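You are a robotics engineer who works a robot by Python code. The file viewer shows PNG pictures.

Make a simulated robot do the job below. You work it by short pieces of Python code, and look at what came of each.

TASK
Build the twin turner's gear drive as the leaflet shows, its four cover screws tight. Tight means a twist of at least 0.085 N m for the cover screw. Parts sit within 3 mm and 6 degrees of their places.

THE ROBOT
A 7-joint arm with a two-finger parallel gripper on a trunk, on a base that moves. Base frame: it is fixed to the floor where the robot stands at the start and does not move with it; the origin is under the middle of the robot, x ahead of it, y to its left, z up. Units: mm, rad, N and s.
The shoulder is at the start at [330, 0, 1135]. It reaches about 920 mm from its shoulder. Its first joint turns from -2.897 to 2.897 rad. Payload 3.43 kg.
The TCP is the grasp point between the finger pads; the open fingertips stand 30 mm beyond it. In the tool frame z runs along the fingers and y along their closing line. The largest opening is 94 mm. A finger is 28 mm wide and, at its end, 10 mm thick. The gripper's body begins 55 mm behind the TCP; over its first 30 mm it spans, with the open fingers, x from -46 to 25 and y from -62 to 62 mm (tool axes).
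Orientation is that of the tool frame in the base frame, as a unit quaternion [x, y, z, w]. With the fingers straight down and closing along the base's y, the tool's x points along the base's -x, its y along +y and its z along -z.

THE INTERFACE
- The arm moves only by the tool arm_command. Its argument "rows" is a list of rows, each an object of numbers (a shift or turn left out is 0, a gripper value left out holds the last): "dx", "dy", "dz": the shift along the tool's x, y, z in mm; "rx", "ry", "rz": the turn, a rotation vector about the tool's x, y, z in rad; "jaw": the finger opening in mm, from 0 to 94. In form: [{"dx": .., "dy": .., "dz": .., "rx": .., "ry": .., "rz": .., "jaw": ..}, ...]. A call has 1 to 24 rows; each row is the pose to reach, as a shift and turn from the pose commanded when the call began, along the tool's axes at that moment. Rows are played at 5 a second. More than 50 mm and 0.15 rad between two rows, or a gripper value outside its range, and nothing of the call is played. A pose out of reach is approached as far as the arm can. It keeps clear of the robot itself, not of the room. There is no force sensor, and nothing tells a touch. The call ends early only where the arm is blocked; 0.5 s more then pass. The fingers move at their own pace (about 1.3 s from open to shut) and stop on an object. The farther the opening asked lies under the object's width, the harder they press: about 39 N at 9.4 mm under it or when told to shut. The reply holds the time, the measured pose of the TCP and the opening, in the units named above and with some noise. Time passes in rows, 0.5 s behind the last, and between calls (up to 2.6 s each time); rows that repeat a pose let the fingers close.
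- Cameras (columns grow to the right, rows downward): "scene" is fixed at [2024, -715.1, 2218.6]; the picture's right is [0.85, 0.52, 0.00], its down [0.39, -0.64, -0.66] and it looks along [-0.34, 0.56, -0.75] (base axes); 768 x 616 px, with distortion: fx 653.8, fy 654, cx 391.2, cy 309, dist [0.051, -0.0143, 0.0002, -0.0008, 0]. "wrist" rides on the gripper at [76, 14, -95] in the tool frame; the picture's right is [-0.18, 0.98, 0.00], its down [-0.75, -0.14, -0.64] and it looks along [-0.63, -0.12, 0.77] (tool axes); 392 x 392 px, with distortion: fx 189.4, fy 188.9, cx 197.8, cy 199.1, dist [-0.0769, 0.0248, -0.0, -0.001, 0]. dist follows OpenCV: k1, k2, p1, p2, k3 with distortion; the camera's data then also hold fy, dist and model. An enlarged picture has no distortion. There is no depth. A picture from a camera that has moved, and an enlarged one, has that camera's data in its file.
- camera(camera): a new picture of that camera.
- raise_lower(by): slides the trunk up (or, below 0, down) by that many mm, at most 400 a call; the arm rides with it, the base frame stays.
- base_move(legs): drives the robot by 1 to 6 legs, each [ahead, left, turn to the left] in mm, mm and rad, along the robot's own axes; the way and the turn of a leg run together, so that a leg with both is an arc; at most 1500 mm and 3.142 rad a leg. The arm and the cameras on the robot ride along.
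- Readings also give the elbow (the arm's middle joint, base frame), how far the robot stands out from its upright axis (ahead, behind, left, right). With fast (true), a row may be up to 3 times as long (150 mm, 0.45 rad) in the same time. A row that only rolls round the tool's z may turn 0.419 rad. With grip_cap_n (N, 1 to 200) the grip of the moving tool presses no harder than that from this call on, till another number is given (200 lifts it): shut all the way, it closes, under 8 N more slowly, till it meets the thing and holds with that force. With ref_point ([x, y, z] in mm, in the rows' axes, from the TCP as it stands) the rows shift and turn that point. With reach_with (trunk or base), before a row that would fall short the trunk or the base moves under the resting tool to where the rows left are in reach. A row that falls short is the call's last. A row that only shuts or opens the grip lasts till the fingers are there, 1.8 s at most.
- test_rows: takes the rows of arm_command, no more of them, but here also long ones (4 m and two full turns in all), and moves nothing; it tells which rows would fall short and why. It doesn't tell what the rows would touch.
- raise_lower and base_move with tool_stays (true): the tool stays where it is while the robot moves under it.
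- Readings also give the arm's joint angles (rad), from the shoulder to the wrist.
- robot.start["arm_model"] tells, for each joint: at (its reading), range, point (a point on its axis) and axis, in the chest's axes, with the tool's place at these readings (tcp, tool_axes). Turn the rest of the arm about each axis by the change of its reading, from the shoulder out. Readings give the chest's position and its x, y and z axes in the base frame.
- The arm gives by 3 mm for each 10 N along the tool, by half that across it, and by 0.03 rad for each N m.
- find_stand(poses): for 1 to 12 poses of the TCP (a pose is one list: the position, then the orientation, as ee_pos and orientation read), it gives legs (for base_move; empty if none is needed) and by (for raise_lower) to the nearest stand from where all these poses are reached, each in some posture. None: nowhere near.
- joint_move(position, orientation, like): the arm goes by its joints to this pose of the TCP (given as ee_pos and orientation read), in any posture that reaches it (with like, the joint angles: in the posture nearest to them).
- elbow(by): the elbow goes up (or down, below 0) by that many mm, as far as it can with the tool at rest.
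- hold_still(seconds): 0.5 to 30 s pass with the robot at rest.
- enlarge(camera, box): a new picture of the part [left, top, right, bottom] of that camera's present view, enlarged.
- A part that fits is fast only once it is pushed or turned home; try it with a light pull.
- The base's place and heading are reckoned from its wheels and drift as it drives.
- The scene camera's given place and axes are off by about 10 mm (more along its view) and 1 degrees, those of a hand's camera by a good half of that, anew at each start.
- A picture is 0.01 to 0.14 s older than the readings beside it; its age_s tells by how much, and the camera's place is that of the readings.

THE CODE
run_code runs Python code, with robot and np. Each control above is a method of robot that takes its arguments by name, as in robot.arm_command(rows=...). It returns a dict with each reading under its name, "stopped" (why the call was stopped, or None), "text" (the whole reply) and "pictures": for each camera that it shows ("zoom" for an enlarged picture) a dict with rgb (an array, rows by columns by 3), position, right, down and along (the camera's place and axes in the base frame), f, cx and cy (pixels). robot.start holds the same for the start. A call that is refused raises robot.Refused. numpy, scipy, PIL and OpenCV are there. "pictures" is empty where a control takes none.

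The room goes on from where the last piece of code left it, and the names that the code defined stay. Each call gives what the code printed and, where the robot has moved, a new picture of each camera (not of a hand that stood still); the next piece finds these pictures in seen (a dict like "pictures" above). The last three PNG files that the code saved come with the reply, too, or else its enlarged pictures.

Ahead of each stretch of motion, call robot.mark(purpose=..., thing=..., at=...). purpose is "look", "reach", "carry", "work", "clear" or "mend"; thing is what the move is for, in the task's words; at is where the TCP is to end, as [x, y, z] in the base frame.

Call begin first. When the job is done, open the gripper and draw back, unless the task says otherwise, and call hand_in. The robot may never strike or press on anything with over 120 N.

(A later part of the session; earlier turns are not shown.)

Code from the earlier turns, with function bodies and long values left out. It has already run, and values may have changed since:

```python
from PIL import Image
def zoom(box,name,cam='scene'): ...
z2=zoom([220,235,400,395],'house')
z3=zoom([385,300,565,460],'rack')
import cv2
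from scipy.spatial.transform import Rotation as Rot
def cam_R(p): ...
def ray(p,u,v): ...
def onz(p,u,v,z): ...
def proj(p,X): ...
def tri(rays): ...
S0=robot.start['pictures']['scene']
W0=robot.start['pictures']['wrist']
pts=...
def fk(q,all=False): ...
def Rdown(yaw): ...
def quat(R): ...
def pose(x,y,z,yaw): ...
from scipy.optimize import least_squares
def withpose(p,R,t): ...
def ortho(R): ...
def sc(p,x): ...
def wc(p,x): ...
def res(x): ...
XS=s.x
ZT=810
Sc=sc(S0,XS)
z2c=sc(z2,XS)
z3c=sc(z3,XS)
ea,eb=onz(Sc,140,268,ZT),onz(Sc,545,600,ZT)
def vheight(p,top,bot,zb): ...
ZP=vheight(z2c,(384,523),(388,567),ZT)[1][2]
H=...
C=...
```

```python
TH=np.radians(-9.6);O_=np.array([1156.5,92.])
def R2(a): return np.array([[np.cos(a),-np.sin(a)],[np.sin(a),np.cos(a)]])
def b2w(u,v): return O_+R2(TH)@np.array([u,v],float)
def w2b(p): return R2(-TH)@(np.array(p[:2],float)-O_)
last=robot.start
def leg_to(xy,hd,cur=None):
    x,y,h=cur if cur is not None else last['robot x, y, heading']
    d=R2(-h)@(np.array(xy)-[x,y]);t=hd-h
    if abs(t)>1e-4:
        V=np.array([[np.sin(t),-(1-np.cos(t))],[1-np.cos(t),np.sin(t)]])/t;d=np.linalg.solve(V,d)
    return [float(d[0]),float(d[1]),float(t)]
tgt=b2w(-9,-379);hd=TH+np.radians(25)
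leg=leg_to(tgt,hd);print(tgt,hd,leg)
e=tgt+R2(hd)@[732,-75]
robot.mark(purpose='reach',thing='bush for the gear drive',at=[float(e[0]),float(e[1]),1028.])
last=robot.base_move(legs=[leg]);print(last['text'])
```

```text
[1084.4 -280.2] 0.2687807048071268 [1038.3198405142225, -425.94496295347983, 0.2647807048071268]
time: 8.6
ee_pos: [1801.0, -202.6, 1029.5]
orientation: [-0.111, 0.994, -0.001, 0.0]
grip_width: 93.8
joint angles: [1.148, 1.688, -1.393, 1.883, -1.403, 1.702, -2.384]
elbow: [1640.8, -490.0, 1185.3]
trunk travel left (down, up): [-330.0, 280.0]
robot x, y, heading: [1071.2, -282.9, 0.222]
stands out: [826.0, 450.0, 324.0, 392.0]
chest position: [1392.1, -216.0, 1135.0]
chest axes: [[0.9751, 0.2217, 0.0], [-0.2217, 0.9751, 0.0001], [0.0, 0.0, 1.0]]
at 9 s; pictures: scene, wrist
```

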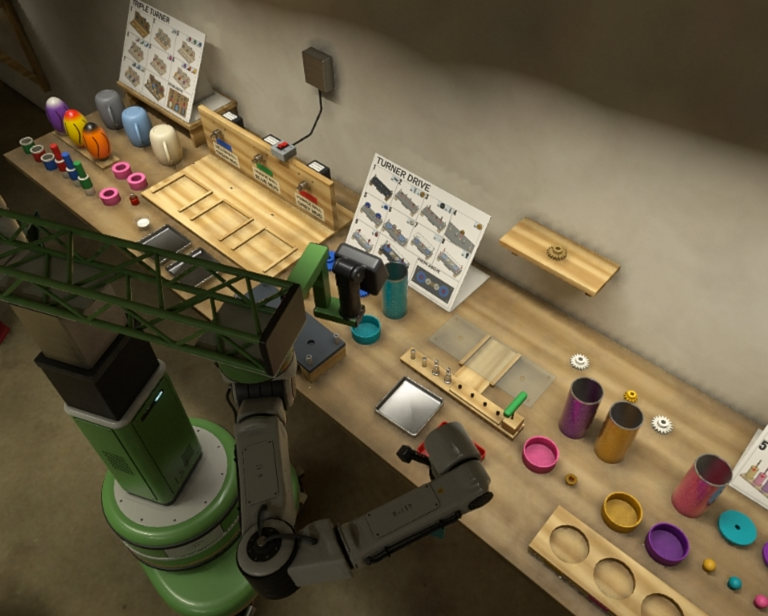

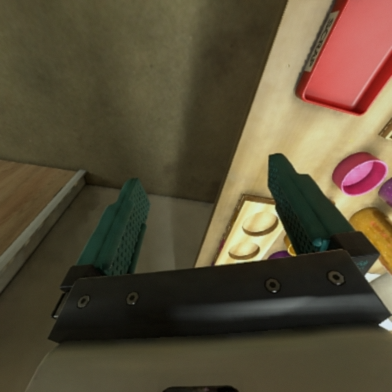

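```python
z=zoom([0,100,170,236],'a1')
z=zoom([200,160,392,352],'a2','wrist')
z=zoom([120,200,300,344],'a3')
```

```text
at 9 s; pictures: a1.png, a2.png, a3.png
```

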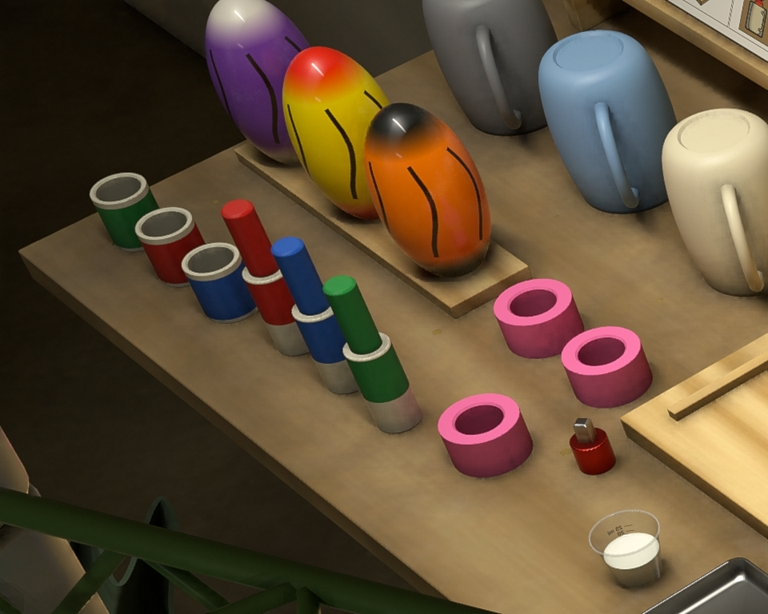

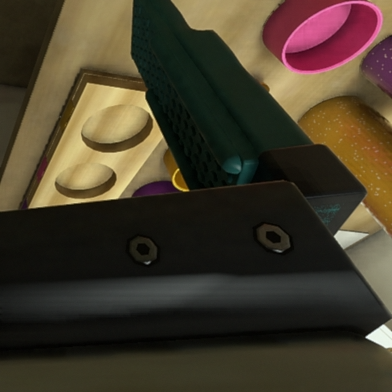

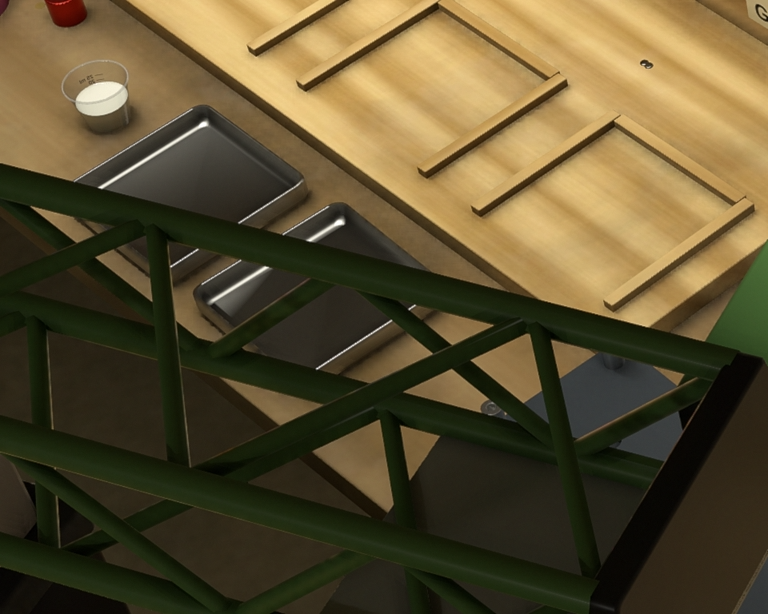

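```python
np.set_printoptions(precision=4,suppress=True,linewidth=170)
for i in range(4):
    r=robot.camera(camera='wrist')
    p=r['pictures']['wrist']
    print([k for k in r.keys()],p['position'],p['right'],p['along'],r.get('ee_pos'),r.get('orientation'))
print(r['text'])
print(last['ee_pos'],last['orientation'],type(last['ee_pos']))
r=robot.enlarge(camera='wrist',box=[100,100,165,165]);print(r['text']);print({a:b for a,b in r['pictures']['zoom'].items() if a!='rgb'})
```

```text
['stopped', 'text', 'taken', 'pictures'] [1723.1 -205.7 1122.5] [-0.0395  0.9992  0.0001] [ 0.6422  0.0255 -0.7662] None None
['stopped', 'text', 'taken', 'pictures'] [1723.1 -205.7 1122.5] [-0.0395  0.9992  0.0001] [ 0.6422  0.0255 -0.7662] None None
['stopped', 'text', 'taken', 'pictures'] [1723.1 -205.7 1122.5] [-0.0395  0.9992  0.0001] [ 0.6422  0.0255 -0.7662] None None
['stopped', 'text', 'taken', 'pictures'] [1723.1 -205.7 1122.5] [-0.0395  0.9992  0.0001] [ 0.6422  0.0255 -0.7662] None None
taken
[1801.0, -202.6, 1029.5] [-0.111, 0.994, -0.001, 0.0] <class 'list'>
5.71 times; it has an f, cx and cy of its own
{'position': array([1723.1, -205.7, 1122.5]), 'right': array([-0.0395,  0.9992,  0.0001]), 'down': array([0.7655, 0.0301, 0.6427]), 'along': array([ 0.6422,  0.0255, -0.7662]), 'f': 1081.2, 'cx': 579.0, 'cy': 587.9, 'age_s': 0.019}
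at 9 s; pictures: 043_zoom.png
```

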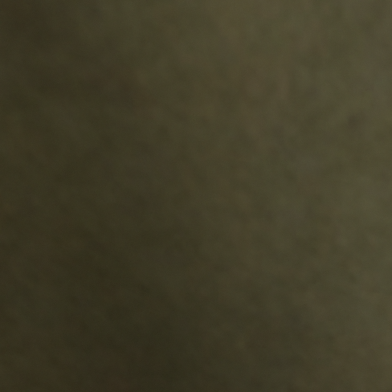

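```python
print({a:b for a,b in seen['wrist'].items() if a!='rgb'})
r=robot.test_rows(rows=[{'dx':-100,'dy':200,'dz':50}]);print(r)
print(last['pictures'].keys())
for k,p in last['pictures'].items(): print({a:b for a,b in p.items() if a!='rgb'})
ch=np.array(last['chest position']);Rc=np.array(last['chest axes']).T
p,R=fk(np.array(last['joint angles']));print(ch+Rc@p,Rc@R,ch+Rc@(p+R@[76,14,-95]))
print(W0['position'],cam_R(W0).T@Rdown(0))
print(cam_R(seen['wrist']).T@Rdown(0.2235))
```

```text
{'position': array([1723.1, -205.7, 1122.5]), 'right': array([-0.0395,  0.9992,  0.0001]), 'down': array([0.7655, 0.0301, 0.6427]), 'along': array([ 0.6422,  0.0255, -0.7662]), 'f': 189.4, 'cx': 197.8, 'cy': 199.1, 'fy': 188.9, 'dist': array([-0.0769,  0.0248, -0.    , -0.001 ,  0.    ]), 'model': 'radial', 'age_s': 0.019}
{'stopped': None, 'text': 'every row is in reach', 'every row is in reach': '', 'pictures': {}}
dict_keys([])
[1801.0206 -201.5601 1029.731 ] [[-0.9753 -0.2207  0.    ]
 [-0.2207  0.9753  0.0006]
 [-0.0001  0.0007 -1.    ]] [1723.8046 -204.7396 1124.7293]
[ 656.3  -63.1 1122.4] [[-0.1831  0.9831 -0.0015]
 [-0.7534 -0.1413 -0.6422]
 [-0.6315 -0.1165  0.7666]]
[[-0.1829  0.9831 -0.0001]
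 [-0.7531 -0.1403 -0.6427]
 [-0.6319 -0.1175  0.7662]]
at 9 s; pictures: scene, wrist
```

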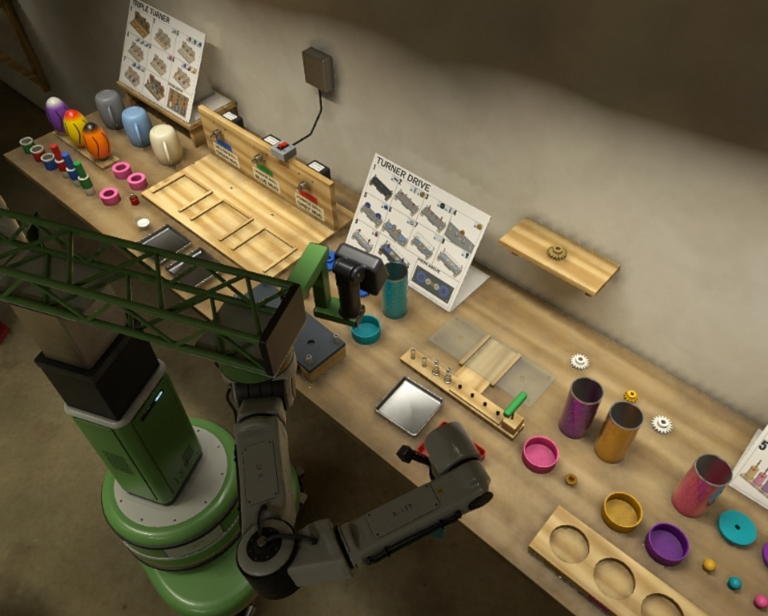

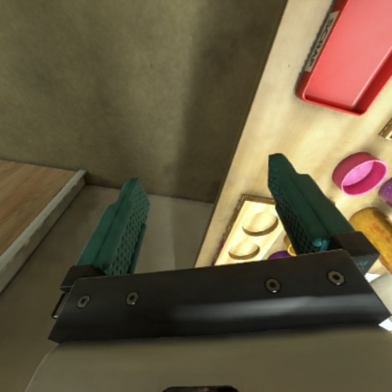

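```python
def zoom(box,name=None,cam='scene',scale=1):
    r=robot.enlarge(camera=cam,box=[int(round(b)) for b in box])
    p=r['pictures']['zoom']
    if name:
        im=Image.fromarray(p['rgb'])
        if scale!=1: im=im.resize((im.width*scale,im.height*scale),Image.BICUBIC)
        im.save(name+'.png')
    return p
def gam(a,g=0.6): return (255*(a/255.)**g).astype(np.uint8)
def show(a,name,scale=2,g=1):
    im=Image.fromarray(gam(a,g) if g!=1 else a);im.resize((int(im.width*scale),int(im.height*scale)),Image.BICUBIC).save(name+'.png')
fL=zoom([95,165,165,235],None,'wrist');fR=zoom([255,140,325,210],None,'wrist')
show(fL['rgb'],'a1',2,.6);show(fR['rgb'],'a2',2,.6)
fA=zoom([50,100,390,392],None,'wrist');show(fA['rgb'],'a3',2,.6)
print({a:b for a,b in fL.items() if a in('f','cx','cy')},{a:b for a,b in fR.items() if a in('f','cx','cy')})
```

```text
{'f': 1027.8, 'cx': 570.1, 'cy': 190.7} {'f': 993.0, 'cx': -302.5, 'cy': 327.7}
at 9 s; pictures: a1.png, a2.png, a3.png
```

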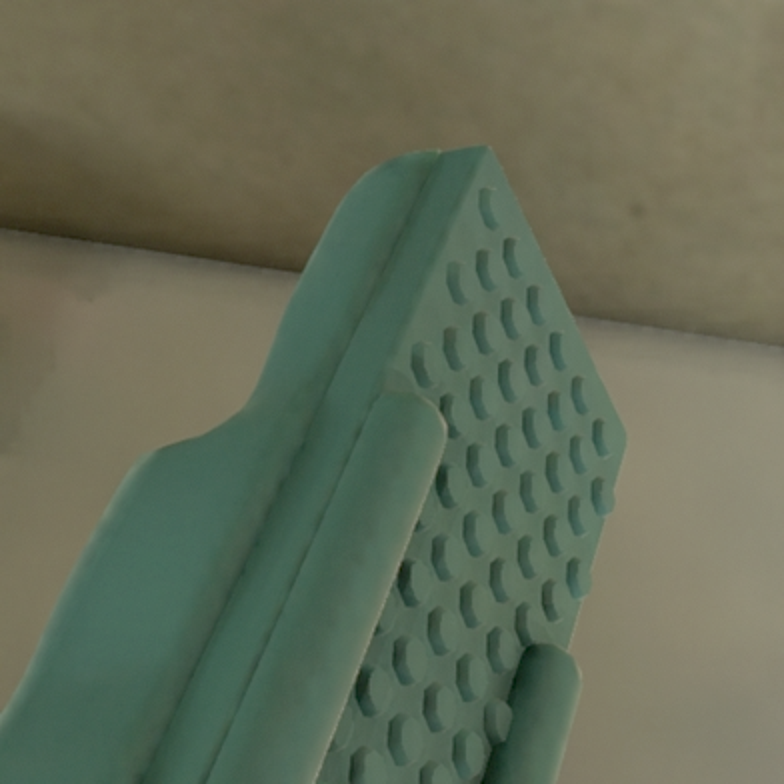

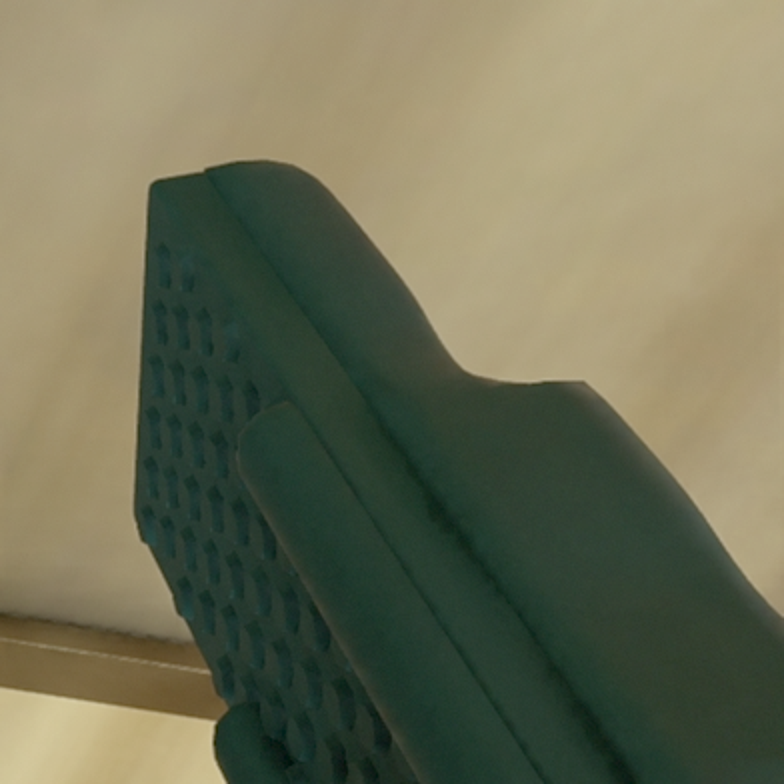

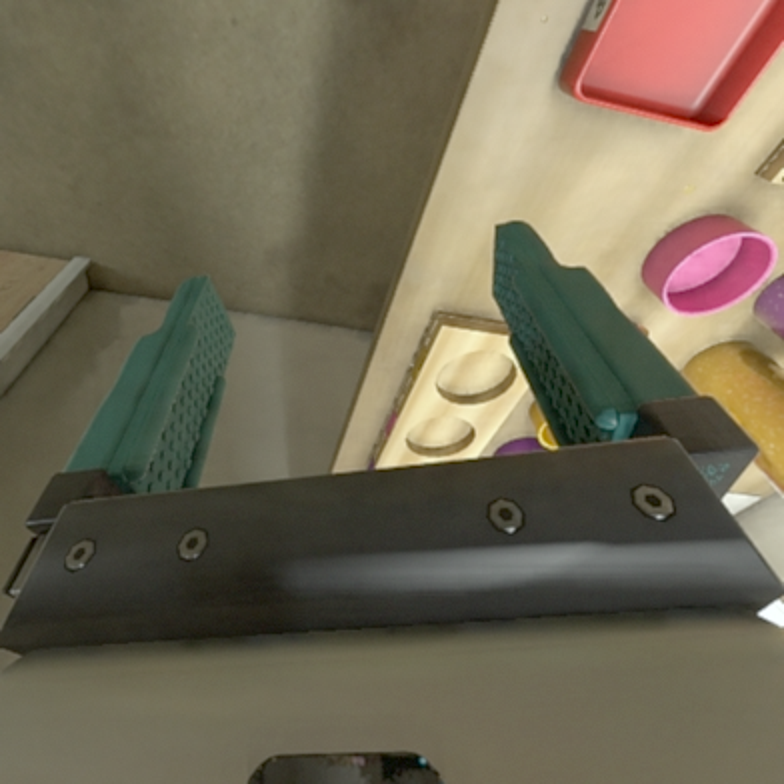

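```python
np.set_printoptions(precision=2,suppress=True,linewidth=170)
RCT0=ortho((cam_R(seen['wrist']).T@Rdown(0.2235)).T)  # camera axes in tool frame (columns)
TCT0=np.array([76.,14,-95])
def intool(p,R=None,t=None): return withpose(p,RCT0 if R is None else R,TCT0 if t is None else t)
FING=[(fL,487/2-.25,146/2-.25,(14,-47,30)),(fL,627/2-.25,437/2-.25,(-14,-47,30)),(fR,150/2-.25,184/2-.25,(14,47,30)),(fR,134/2-.25,520/2-.25,(-14,47,30))]
for p,u,v,X in FING: print(X,onz(intool(p),u,v,30))
```

```text
(14, -47, 30) [  3.49 -47.62  30.  ]
(-14, -47, 30) [-25.2  -47.24  30.  ]
(14, 47, 30) [ 4.93 53.36 30.  ]
(-14, 47, 30) [-24.05  53.76  30.  ]
at 9 s; pictures: none, as the robot has not moved
```

```python
import time
from scipy.spatial.transform import Slerp
print(onz(seen['wrist'],365,178,845),onz(Sc,541,451,845),onz(seen['wrist'],297,95,828),onz(Sc,459,485,828))
LOG=[]   # readings since the last base move
def Rq(q): return Rot.from_quat(q).as_matrix()
class St: pass
ST=St()
def new_stand(r):
    global last
    last=r;ST.ch=[np.array(r['chest position'])];ST.Rc=[np.array(r['chest axes']).T];ST.off=[];ST.id=getattr(ST,'id',0)+1
    ST.ch0=ST.ch[0].copy();ST.Rc0=ortho(ST.Rc[0]);ST.tr0=r['trunk travel left (down, up)'][1]
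    p,R=fkw(r);ST.p=p;ST.R=R
def fkw(r):
    p,R=fk(np.array(r['joint angles']));dz=ST.tr0-r['trunk travel left (down, up)'][1]
    return ST.ch0+[0,0,dz]+ST.Rc0@p,ortho(ST.Rc0@R)
new_stand(last)
def make_rows(wps,p0,R0,j0,step=40.,astep=0.13,nmin=1,ease=True):
    # wps: list of (p,R,jaw); one flowing polyline, corners rounded by the sampling
    P=[p0]+[np.array(w[0],float) for w in wps];Rs=[R0]+[w[1] for w in wps];J=[j0]+[w[2] for w in wps]
    c=[0]
    for i in range(1,len(P)):
        a=np.linalg.norm(Rot.from_matrix(Rs[i-1].T@Rs[i]).as_rotvec())
        c.append(c[-1]+max(np.linalg.norm(P[i]-P[i-1])/step,a/astep,1e-3))
    c=np.array(c);n=max(int(np.ceil(c[-1]-1e-6)),nmin)
    if ease and n>=3:
        w=np.ones(n+1);w[0]=.6;w[-1]=.4
    else: w=np.ones(n)
    s=np.cumsum(w)/w.sum()*c[-1];s[-1]=c[-1]
    sl=Slerp(c,Rot.from_matrix(np.array(Rs)));rows=[]
    for si in s:
        p=np.array([np.interp(si,c,[q[k] for q in P]) for k in range(3)]);R=sl(min(si,c[-1])).as_matrix()
        d=R0.T@(p-p0);rv=Rot.from_matrix(R0.T@R).as_rotvec()
        row=dict(dx=d[0],dy=d[1],dz=d[2],rx=rv[0],ry=rv[1],rz=rv[2])
        if any(abs(j-j0)>1e-6 for j in J): row['jaw']=np.interp(si,c,J)
        rows.append({k:round(float(v),4) for k,v in row.items()})
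    return rows
ST.jaw=94.
def report(r,tag=''):
    p,R=fkw(r);e=Rot.from_matrix(ST.R.T@R).as_rotvec()
    print(f"{tag} t={r['time']} stopped={r['stopped']} fk={p} ee={r['ee_pos']} fk-cmd={p-ST.p} rot(mrad,tool)={e*1000} grip={r['grip_width']} q={r['joint angles']} trunk={r['trunk travel left (down, up)']}")
def send(rows,pe,Re,je,**kw):
    global last
    r=robot.arm_command(rows=rows,**kw);last=r
    ST.p=np.array(pe,float);ST.R=Re;ST.jaw=je
    LOG.append(dict(r={k:v for k,v in r.items() if k!='pictures'},cmd=(ST.p.copy(),ST.R.copy()),stand=ST.id,cam={k:v for k,v in r['pictures'].get('wrist',{}).items() if k!='rgb'}))
    report(r)
    if r['stopped']: print('STOPPED',r['text'])
    return r
def go(wps,step=40.,astep=0.13,nmin=1,test=True,ease=True,**kw):
    if not isinstance(wps,list): wps=[wps]
    W=[];R=ST.R;j=ST.jaw
    for w in wps:
        R=w[1] if len(w)>1 and w[1] is not None else R;j=w[2] if len(w)>2 and w[2] is not None else j
        W.append((np.array(w[0],float),R,j))
    rows=make_rows(W,ST.p,ST.R,ST.jaw,step,astep,nmin,ease)
    assert len(rows)<=24,len(rows)
    if test:
        t=robot.test_rows(rows=rows)
        if 'every row is in reach' not in t['text']: print('NOT SENT:',t['text']);return None
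    return send(rows,*W[-1],**kw)
def jaw(j,**kw): return send([{'jaw':float(j)}],ST.p,ST.R,float(j),**kw)
def mark(purpose,thing,at): robot.mark(purpose=purpose,thing=thing,at=[round(float(a),1) for a in at])
def Rb(psi): return Rdown(TH+np.radians(psi))
print(ST.p,ST.R)
```

```text
[1893.03  108.07  845.  ] [1897.48  106.64  845.  ] [1770.17  -62.    828.  ] [1773.42  -62.17  828.  ]
[1801.03 -201.55 1029.73] [[-0.98 -0.22  0.  ]
 [-0.22  0.98  0.  ]
 [-0.    0.   -1.  ]]
at 9 s; pictures: none, as the robot has not moved
```

```python
t0=time.time()
FM=1080.  # focal length of the mosaic (pinhole)
MX0,MY0,MW,MH=1250,1250,2500,1900
def mosaic(boxes=None,size=66):
    if boxes is None: boxes=[(0,0,392,300)]
    acc=np.zeros((MH,MW,3),np.float32);wt=np.zeros((MH,MW),np.float32)
    for (l,t,r,b) in boxes:
        nx=max(1,int(np.ceil((r-l-size)/(size-10)))+1);ny=max(1,int(np.ceil((b-t-size)/(size-10)))+1)
        for x in (np.linspace(l,r-size,nx) if nx>1 else [(l+r-size)/2]):
            for y in (np.linspace(t,b-size,ny) if ny>1 else [(t+b-size)/2]):
                x=min(max(x,0),392-size);y=min(max(y,0),392-size)
                p=zoom([x,y,x+size,y+size],None,'wrist');s=FM/p['f']
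                M=np.array([[s,0,MX0-s*p['cx']],[0,s,MY0-s*p['cy']]])
                h,w=p['rgb'].shape[:2]
                x0,y0=max(int(M[0,2])-2,0),max(int(M[1,2])-2,0);x1,y1=min(int(M[0,2]+s*w)+3,MW),min(int(M[1,2]+s*h)+3,MH)
                if x1<=x0 or y1<=y0: continue
                M[0,2]-=x0;M[1,2]-=y0
                a=np.minimum(np.minimum(np.arange(w),np.arange(w)[::-1])[None,:],np.minimum(np.arange(h),np.arange(h)[::-1])[:,None]).astype(np.float32)
                W_=cv2.warpAffine(np.clip(a-1,0,25),M,(x1-x0,y1-y0));I=cv2.warpAffine(p['rgb'].astype(np.float32),M,(x1-x0,y1-y0),flags=cv2.INTER_CUBIC,borderMode=cv2.BORDER_REPLICATE)
                acc[y0:y1,x0:x1]+=I*W_[...,None];wt[y0:y1,x0:x1]+=W_
    rgb=np.clip(acc/np.maximum(wt,1e-6)[...,None],0,255).astype(np.uint8)
    return dict(rgb=rgb,f=FM,cx=MX0,cy=MY0,position=p['position'],right=p['right'],down=p['down'],along=p['along'])
V={}
def snap(name,boxes=None,size=66):
    m=mosaic(boxes,size);m['fk']=fkw(last);m['cmd']=(ST.p.copy(),ST.R.copy());m['stand']=ST.id;m['grip']=last['grip_width'];m['ee']=np.array(last['ee_pos']);m['q']=np.array(last['joint angles']);m['name']=name
    V[name]=m;return m
m=snap('v0');print(time.time()-t0)
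show(m['rgb'],'a1',0.4)
```

```text
16.38476538658142
at 9 s; pictures: a1.png
```

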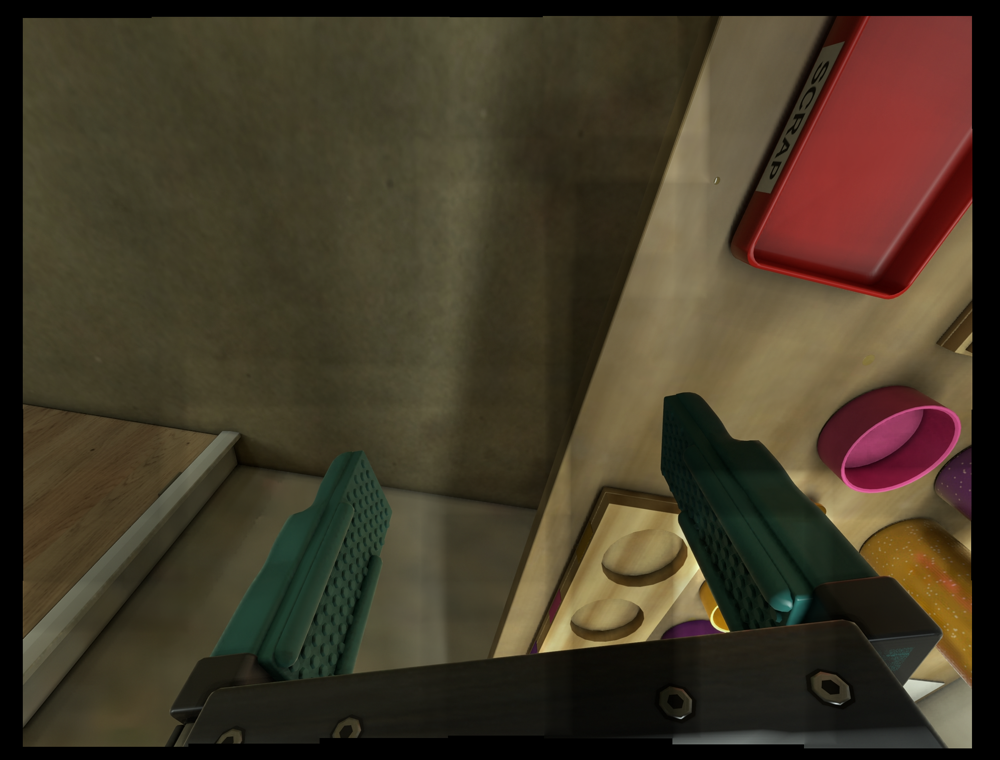

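```python
mark('reach','bush (brass)',[1980,94,848])
r=go(([1935,35,970],Rb(5),44.))
m=snap('v1');show(m['rgb'],'a1',0.5)
```

```text
t=10.8 stopped=None fk=[1934.66   34.32  968.17] ee=[1935.7, 35.4, 967.8] fk-cmd=[-0.34 -0.68 -1.83] rot(mrad,tool)=[ 1.86  1.92 -1.13] grip=43.6 q=[0.407, 1.641, -1.573, 1.121, -1.506, 1.602, -2.124] trunk=[-330.0, 280.0]
at 11 s; pictures: scene, wrist, a1.png
```

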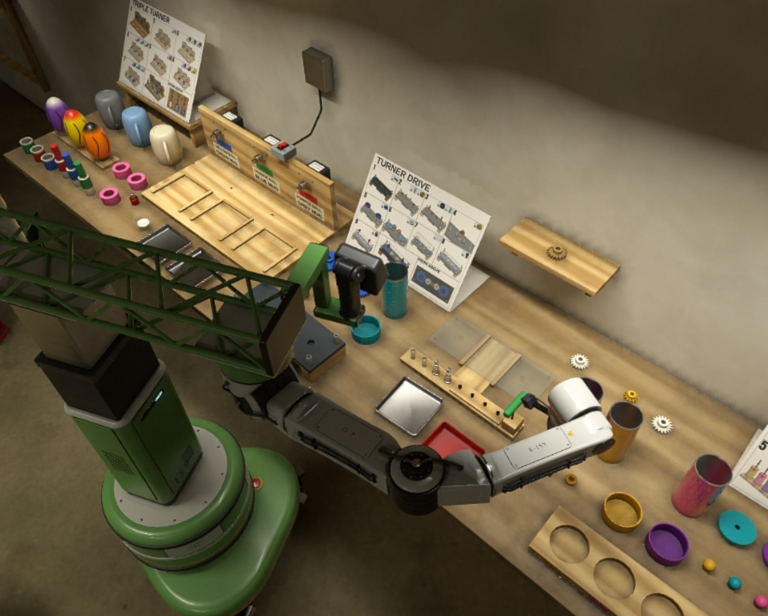

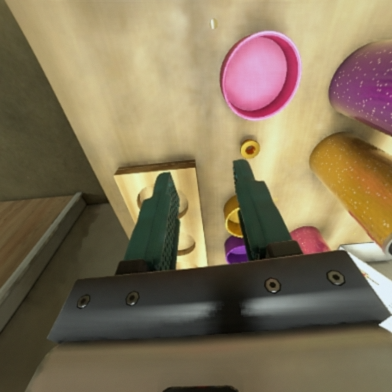

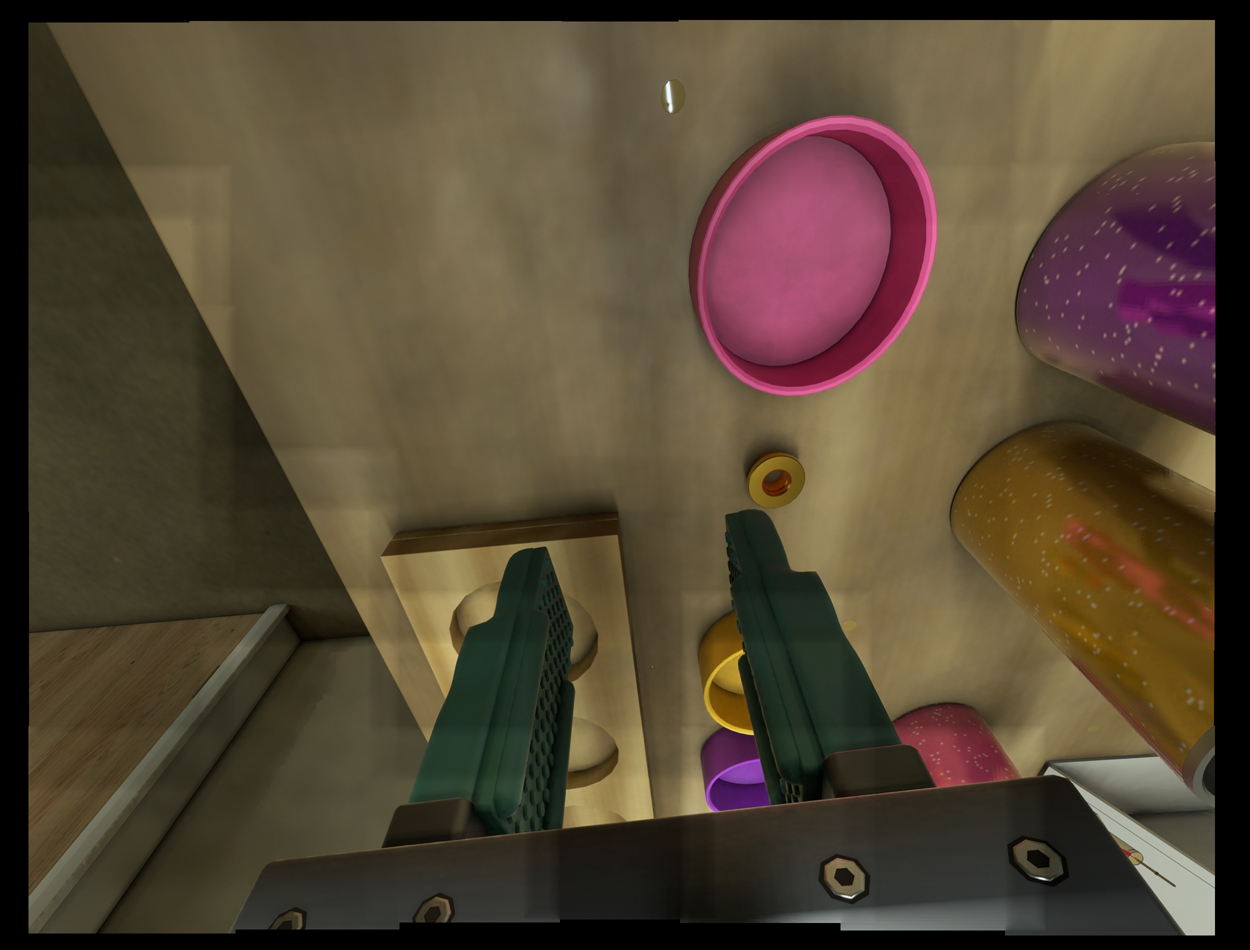

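```python
from PIL import ImageDraw
def crop(m,cx,cy,w,h=None,name='a1',scale=None,g=0.7,marks=None,lines=None,tick=None,ret=False):
    h=h or w;scale=scale or min(8,900/max(w,h))
    x0,y0=int(cx-w/2),int(cy-h/2);a=m['rgb']
    M=np.array([[scale,0,-(x0-0.5)*scale-0.5],[0,scale,-(y0-0.5)*scale-0.5]])
    b=cv2.warpAffine(a,M,(int(w*scale),int(h*scale)),flags=cv2.INTER_CUBIC)
    if g=='auto':
        lo,hi=np.percentile(b,0.3),np.percentile(b,99.7);b=(255*np.clip((b-lo)/(hi-lo+1e-6),0,1)**0.7).astype(np.uint8)
    else: b=gam(b,g)
    im=Image.fromarray(b);d=ImageDraw.Draw(im)
    T=lambda u,v:(M[0,0]*u+M[0,2],M[1,1]*v+M[1,2])
    tick=tick or [t for t in (10,20,50,100,200) if t*scale>=55][0]
    for u in range(-(-x0//tick)*tick,x0+int(w),tick):
        X=T(u,0)[0];d.line([(X,0),(X,8)],fill=(255,255,0));d.text((X+2,8),str(u),fill=(255,255,0))
    for v in range(-(-y0//tick)*tick,y0+int(h),tick):
        Y=T(0,v)[1];d.line([(0,Y),(8,Y)],fill=(255,255,0));d.text((10,Y-5),str(v),fill=(255,255,0))
    for i,L in enumerate(lines or []):
        col=[(255,0,0),(0,255,0),(0,200,255),(255,0,255),(255,255,0)][i%5]
        if isinstance(L,tuple): L,col=L
        for q in L: X,Y=T(*q);d.point((X,Y),fill=col);d.point((X+1,Y),fill=col);d.point((X,Y+1),fill=col)
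    for q in (marks if marks is not None else []):
        X,Y=T(*q);d.line([(X-7,Y),(X-2,Y)],fill=(255,0,0));d.line([(X+2,Y),(X+7,Y)],fill=(255,0,0));d.line([(X,Y-7),(X,Y-2)],fill=(255,0,0));d.line([(X,Y+2),(X,Y+7)],fill=(255,0,0))
    if ret: return im
    im.save(name+'.png')
def sheet(ims,name,cols=2):
    w=max(i.width for i in ims);h=max(i.height for i in ims);rows=-(-len(ims)//cols)
    S=Image.new('RGB',(w*cols+4*(cols-1),h*rows+4*(rows-1)))
    for k,i in enumerate(ims): S.paste(i,((k%cols)*(w+4),(k//cols)*(h+4)))
    S.save(name+'.png')
def tomos(p,u,v): return np.array([(u-p['cx'])*FM/p['f']+MX0,(v-p['cy'])*FM/p['f']+MY0])
F0=[tomos(p,u,v) for p,u,v,X in FING];print(F0)
F1=[(1093,1094),(1147,1262),(1450,1029),(1458,1187)]
sheet([crop(V['v0'],*q,60,scale=5,marks=[q],ret=True,g='auto') for q in F0]+[crop(V['v1'],*q,60,scale=5,marks=[q],ret=True,g='auto') for q in F1],'a1',4)
```

```text
[array([ 906.55, 1126.06]), array([ 980.11, 1278.95]), array([1660.3 ,  993.38]), array([1651.6, 1176.1])]
at 11 s; pictures: a1.png
```

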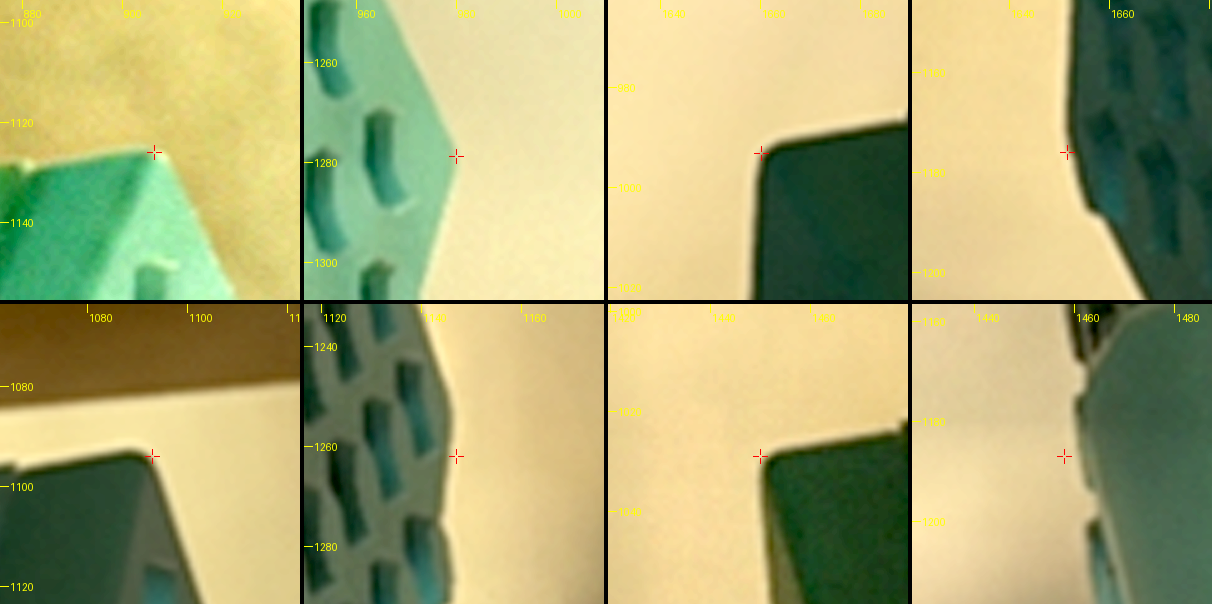

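```python
FOBS=[(93.8,14,-1,907.5,1125),(43.6,14,-1,1091,1092),(93.8,14,1,1660.5,992),(43.6,14,1,1450,1028),(93.8,-14,-1,980.5,1278),(43.6,-14,-1,1146,1252)]
def pin(R,t,X):
    c=(np.atleast_2d(X)-t)@R;return np.stack([MX0+FM*c[:,0]/c[:,2],MY0+FM*c[:,1]/c[:,2]],1)
def resf(x):
    R=RCT0@Rot.from_rotvec(x[:3]).as_matrix();r=list(x[:3]/0.008)
    for g,xx,s,u,v in FOBS: r+=list((pin(R,x[3:6],[xx,s*(g/2+x[6]),30])[0]-[u,v])/1.)
    return r
s=least_squares(resf,np.r_[0,0,0,TCT0,1]);print(np.degrees(s.x[:3]),s.x[3:],np.array(s.fun))
RCT=RCT0@Rot.from_rotvec(s.x[:3]).as_matrix();TCT=s.x[3:6].copy()
from scipy.ndimage import map_coordinates,gaussian_filter
def campose(m,tool=None):
    p,R=tool if tool is not None else m.get('tool',m['fk']);return R@RCT,p+R@TCT
def mproj(m,X): return pin(*campose(m),X)
def mray(m,u,v):
    R,t=campose(m);r=R@np.array([(u-MX0)/FM,(v-MY0)/FM,1.]);return t,r/np.linalg.norm(r)
def monz(m,u,v,z):
    o,r=mray(m,u,v);return o+r*(z-o[2])/r[2]
def circ(c,r,n=120,a0=0,a1=360):
    a=np.radians(np.linspace(a0,a1,n,endpoint=(a1-a0)<360));return np.array(c)+r*np.stack([np.cos(a),np.sin(a),0*a],1)
def edges(m,uv,nrm,rng=6,pol=0,sig=0.8):
    # strongest colour edge along each normal
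    s=np.arange(-rng,rng+.01,.25);X=uv[:,None,:]+nrm[:,None,:]*s[None,:,None]
    x0,y0=np.maximum(X.reshape(-1,2).min(0).astype(int)-8,0);x1,y1=X.reshape(-1,2).max(0).astype(int)+9
    a=np.sqrt(m['rgb'][y0:y1,x0:x1].astype(np.float32)+4)*16
    pr=np.stack([map_coordinates(gaussian_filter(a[...,k],sig),[X[...,1]-y0,X[...,0]-x0],order=3,mode='nearest') for k in range(3)],-1)
    g=np.gradient(pr,axis=1)*4
    mag=np.linalg.norm(g,axis=-1) if pol==0 else pol*g.sum(-1)/1.73
    i=np.clip(mag.argmax(1),1,len(s)-2);k=np.arange(len(uv));y0_,y1_,y2_=mag[k,i-1],mag[k,i],mag[k,i+1]
    d=np.clip((y0_-y2_)/(2*(y0_-2*y1_+y2_)-1e-9),-1,1);so=s[i]+.25*d
    ok=(i>1)&(i<len(s)-2)
    return uv+nrm*so[:,None],y1_*ok
def fitcirc(m,c,r,arcs=((0,360),),rng=(8,4,2.5),pol=0,fixr=False,freez=False,thr=2.0,verbose=True):
    c=np.array(c,float)
    for rg in rng:
        E=[]
        for a0,a1 in arcs:
            n=max(8,int((a1-a0)/3));uv=mproj(m,circ(c,r,n,a0,a1));t=mproj(m,circ(c,r,n,a0+.5,a1+.5))-uv;t/=np.linalg.norm(t,axis=1)[:,None]
            nr=np.stack([t[:,1],-t[:,0]],1);nr*=np.sign(((uv-mproj(m,c))*nr).sum(1))[:,None]
            e,w=edges(m,uv,nr,rg,pol);E.append(e[w>thr])
        E=np.concatenate(E);R,t=campose(m);D=np.c_[(E-[MX0,MY0])/FM,np.ones(len(E))]@R.T
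        def f(x):
            z=x[2] if freez else c[2];rr=r if fixr else x[3]
            Q=t+D*((z-t[2])/D[:,2])[:,None];return np.linalg.norm(Q[:,:2]-x[:2],axis=1)-rr
        s=least_squares(f,np.r_[c,r],loss='cauchy',f_scale=0.1);c=s.x[:3].copy();r=s.x[3]
    inl=np.abs(s.fun)<0.25
    if verbose: print('circle',m['name'],c,'d=%.2f'%(2*r),'n',inl.sum(),'/',len(E),'rms %.3f'%s.fun[inl].std())
    return c,r,E[inl]
m=V['v1'];c=monz(m,1553,962,823);c,r_,E=fitcirc(m,c,11.5);crop(m,1553,962,170,lines=[E,mproj(m,circ(c,r_))],scale=5)
```

```text
[-0.54 -0.12  0.68] [ 83.64  10.76 -89.12   1.33] [-1.17 -0.26  1.47 -0.65 -1.37 -0.43 -0.5  -0.93 -0.02  1.05  0.45  1.19  0.54 -0.07  1.06]
numpy/_core/_methods.py:222: RuntimeWarning: Degrees of freedom <= 0 for slice
  ret = _var(a, axis=axis, dtype=dtype, out=out, ddof=ddof,
numpy/_core/_methods.py:180: RuntimeWarning: invalid value encountered in divide
  arrmean = um.true_divide(arrmean, div, out=arrmean,
numpy/_core/_methods.py:214: RuntimeWarning: invalid value encountered in scalar divide
  ret = ret.dtype.type(ret / rcount)
circle v1 [1980.46   90.35 2969.52] d=25.86 n 0 / 0 rms nan
at 11 s; pictures: a1.png
```

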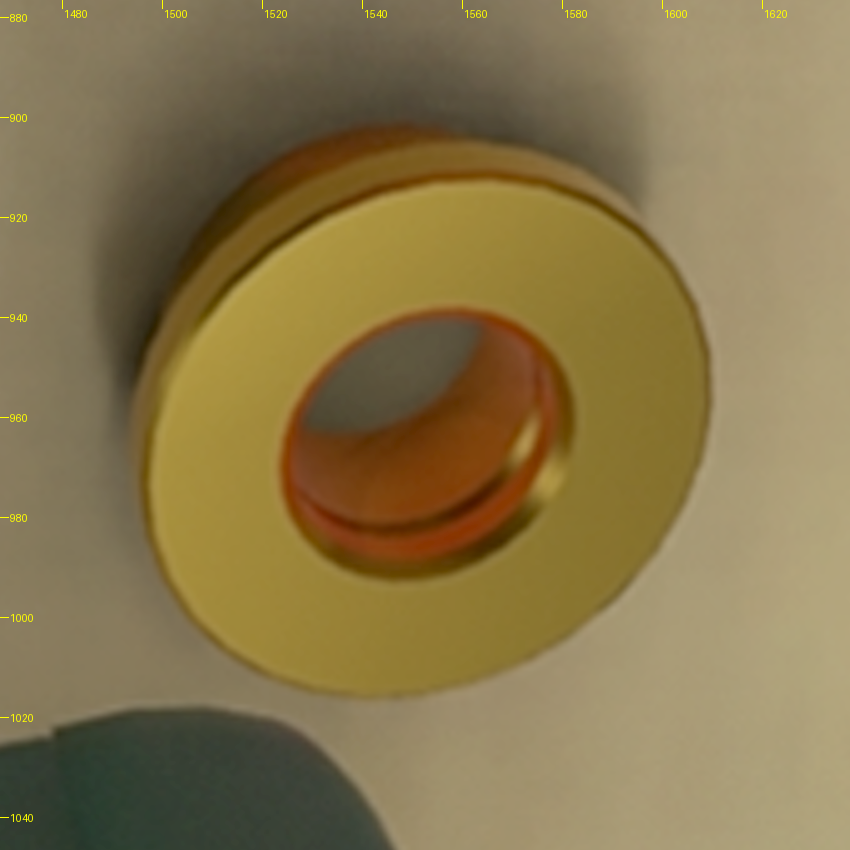

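```python
def fitcirc(m,c,r,arcs=((0,360),),rng=(8,4,2.5),pol=0,fixr=False,freez=False,thr=2.0,verbose=True,fs=0.1):
    c=np.array(c,float)
    for rg in rng:
        E=[]
        for a0,a1 in arcs:
            n=max(8,int((a1-a0)/3));uv=mproj(m,circ(c,r,n,a0,a1));t=mproj(m,circ(c,r,n,a0+.5,a1+.5))-uv;t/=np.linalg.norm(t,axis=1)[:,None]
            nr=np.stack([t[:,1],-t[:,0]],1);nr*=np.sign(((uv-mproj(m,c))*nr).sum(1))[:,None]
            e,w=edges(m,uv,nr,rg,pol);E.append(e[w>thr])
        E=np.concatenate(E);R,t=campose(m);D=np.c_[(E-[MX0,MY0])/FM,np.ones(len(E))]@R.T
        free=[0,1]+([2] if freez else [])+([] if fixr else [3]);x0=np.r_[c,r]
        def f(dx):
            x=x0.copy();x[free]+=dx
            Q=t+D*((x[2]-t[2])/D[:,2])[:,None];return np.linalg.norm(Q[:,:2]-x[:2],axis=1)-x[3]
        s=least_squares(f,np.zeros(len(free)),loss='cauchy',f_scale=fs);x0[free]+=s.x;c=x0[:3].copy();r=x0[3]
    inl=np.abs(s.fun)<2.5*fs
    if verbose: print('circle',m['name'],c,'d=%.2f'%(2*r),'n',inl.sum(),'/',len(E),'rms %.3f'%s.fun[inl].std())
    return c,r,E[inl]
m=V['v1'];c=monz(m,1553,964,823);print(c);c,r_,E=fitcirc(m,c,12.5);OBS={('bush2top','v1'):E}
ims=[crop(m,1553,962,170,lines=[E,mproj(m,circ(c,r_))],scale=3,ret=True)]
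c=monz(m,1635,512,845);c,r_,E=fitcirc(m,c,43,rng=(25,12,5,3),fs=.2);ims.append(crop(m,1630,512,640,lines=[E,mproj(m,circ(c,r_))],scale=.9,ret=True));OBS[('cup','v1')]=E
m=V['v0'];c=monz(m,2250,1120,845);c,r_,E=fitcirc(m,c,43,rng=(15,8,5,3),fs=.2);ims.append(crop(m,2230,1100,420,lines=[E,mproj(m,circ(c,r_))],scale=1.3,ret=True));OBS[('cup','v0')]=E
sheet(ims,'a1',3)
print(tri([mray(V['v0'],1522,1220),mray(V['v1'],1238,1063)]))
```

```text
[1979.95   90.29  823.  ]
circle v1 [1980.45   90.35  823.  ] d=25.86 n 111 / 120 rms 0.094
circle v1 [1892.09  105.44  845.  ] d=79.42 n 43 / 44 rms 0.233
circle v0 [1894.3   102.13  845.  ] d=76.40 n 82 / 97 rms 0.203
(array([2116.1 ,  -27.37,  608.01]), [np.float64(8.15565500954356), np.float64(8.155655009543112)])
at 11 s; pictures: a1.png
```

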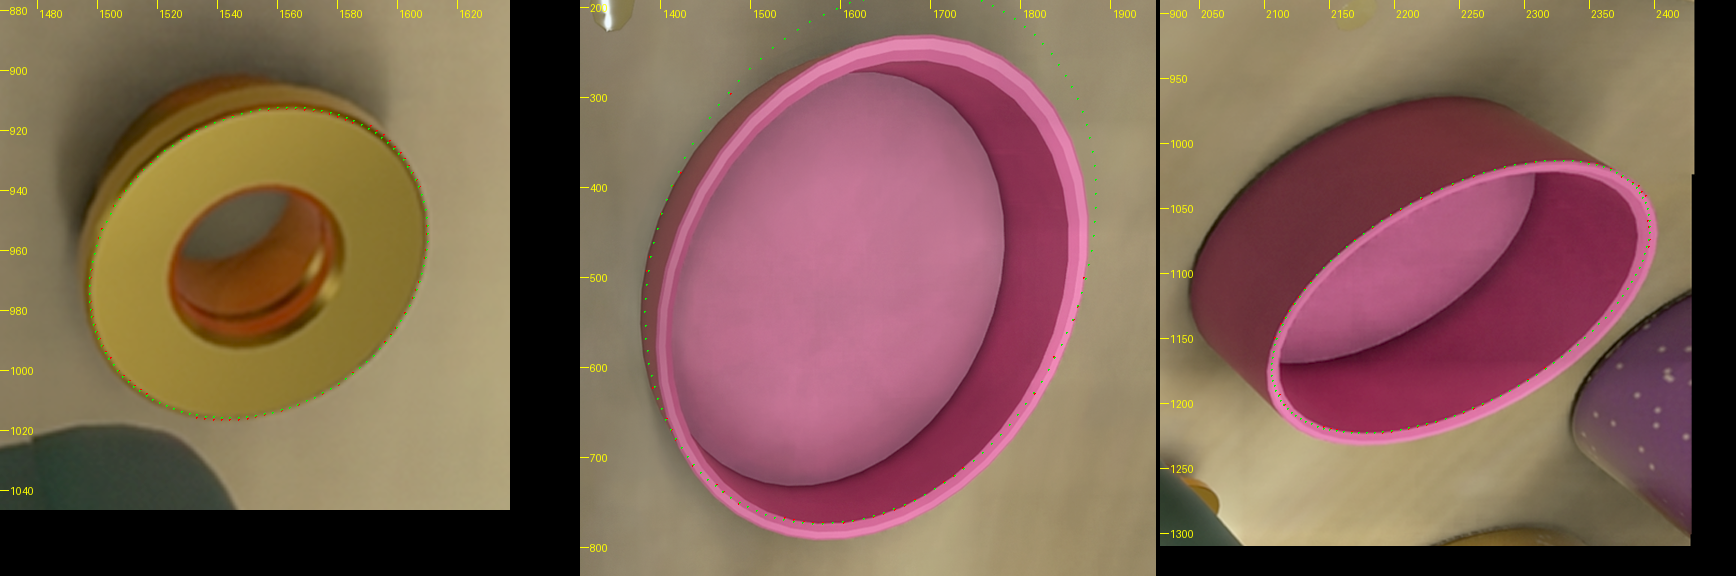

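```python
def circ_from(m,uvs,z):
    Q=np.array([monz(m,u,v,z) for u,v in uvs]);A=np.c_[2*Q[:,:2],np.ones(len(Q))];x=np.linalg.lstsq(A,(Q[:,:2]**2).sum(1),rcond=None)[0]
    return np.r_[x[:2],z],np.sqrt(x[2]+x[0]**2+x[1]**2)
m=V['v1'];c,r_=circ_from(m,[(1680,231),(1874,450),(1590,790),(1396,570)],845);c,r_,E=fitcirc(m,c,r_,rng=(4,3),fs=.2);OBS[('cup','v1')]=E
m=V['v0'];c,r_=circ_from(m,[(2330,1013),(2402,1070),(2180,1231),(2102,1175)],845);c,r_,E=fitcirc(m,c,r_,rng=(4,3),fs=.2);OBS[('cup','v0')]=E
r=go(([1980,90,885],Rb(5),44.))
m=snap('v2');show(m['rgb'],'a1',0.5)
```

```text
circle v1 [1896.41  105.52  845.  ] d=77.42 n 115 / 115 rms 0.117
circle v0 [1895.9   104.01  845.  ] d=80.61 n 87 / 104 rms 0.256
 t=12.5 stopped=None fk=[1977.9    91.78  885.02] ee=[1977.7, 90.5, 883.8] fk-cmd=[-2.1   1.78  0.02] rot(mrad,tool)=[ 0.31  0.77 -3.26] grip=43.6 q=[0.157, 1.52, -1.628, 0.693, -1.559, 1.496, -2.304] trunk=[-330.0, 280.0]
at 13 s; pictures: scene, wrist, a1.png
```

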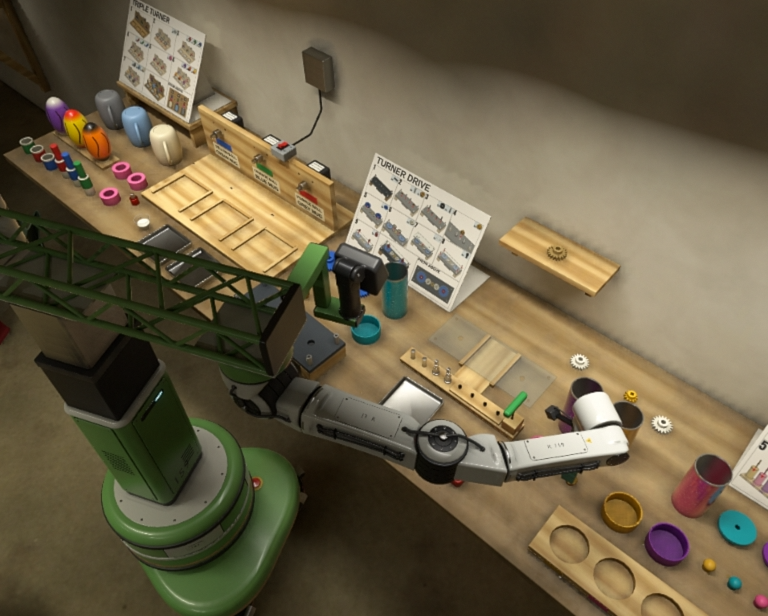

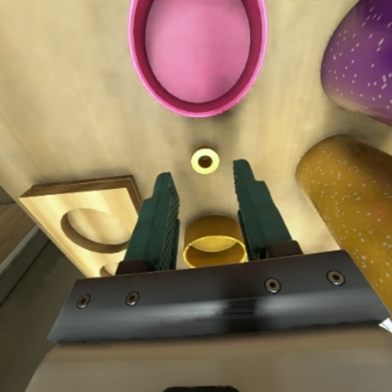

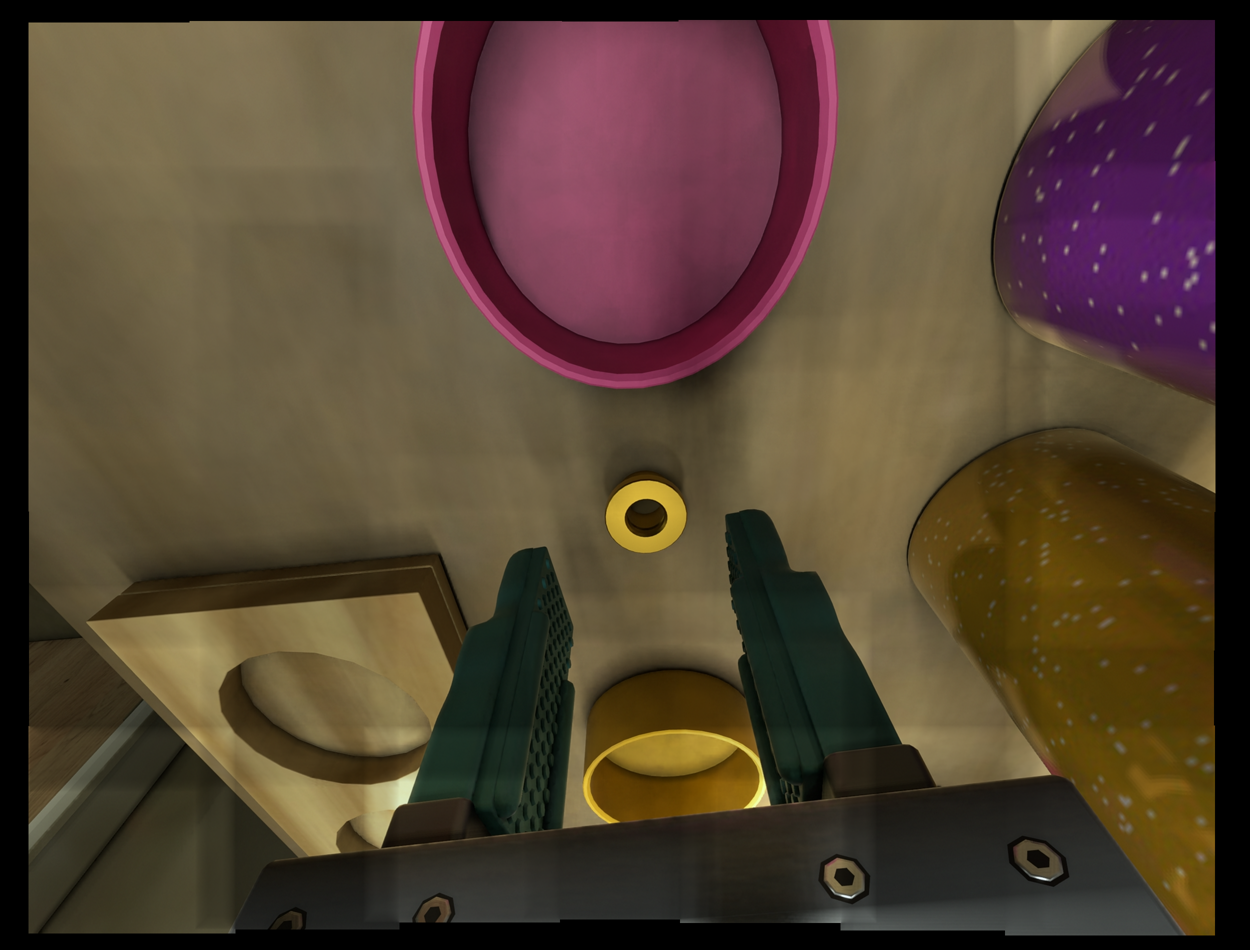

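```python
m=V['v2'];c=monz(m,1292,1032,823);cb,rb,E=fitcirc(m,c,12.9);OBS[('bush2top','v2')]=E
c,r_=circ_from(m,[(828,200),(1672,200),(1260,776),(940,600)],845);c,r_,E=fitcirc(m,c,r_,arcs=[(-110,100)],rng=(5,3),fs=.2);OBS[('cup','v2')]=E
CIR={'bush2top':np.r_[cb,rb],'cup':np.r_[c,r_]}
PTS={};POBS={}
def addpt(name,obs):
    for vn,uv in obs.items(): POBS[(name,vn)]=np.array(uv,float)
    X,e=tri([mray(V[vn],*uv) for (n,vn),uv in POBS.items() if n==name]);PTS[name]=X;print(name,X,np.array(e))
ims=[crop(V['v1'],*q,80,scale=4,ret=True) for q in [(763,1113),(1236,1066),(1236,1028)]]+[crop(V['v2'],*q,80,scale=4,ret=True) for q in [(173,1242),(838,1186),(878,1108)]]
sheet(ims,'a1',3)
crop(V['v0'],1520,1240,120,name='a2',scale=4)
```

```text
circle v2 [1979.16   93.38  823.  ] d=25.44 n 120 / 120 rms 0.048
circle v2 [1897.2   109.44  845.  ] d=74.92 n 70 / 70 rms 0.110
at 13 s; pictures: a1.png, a2.png
```

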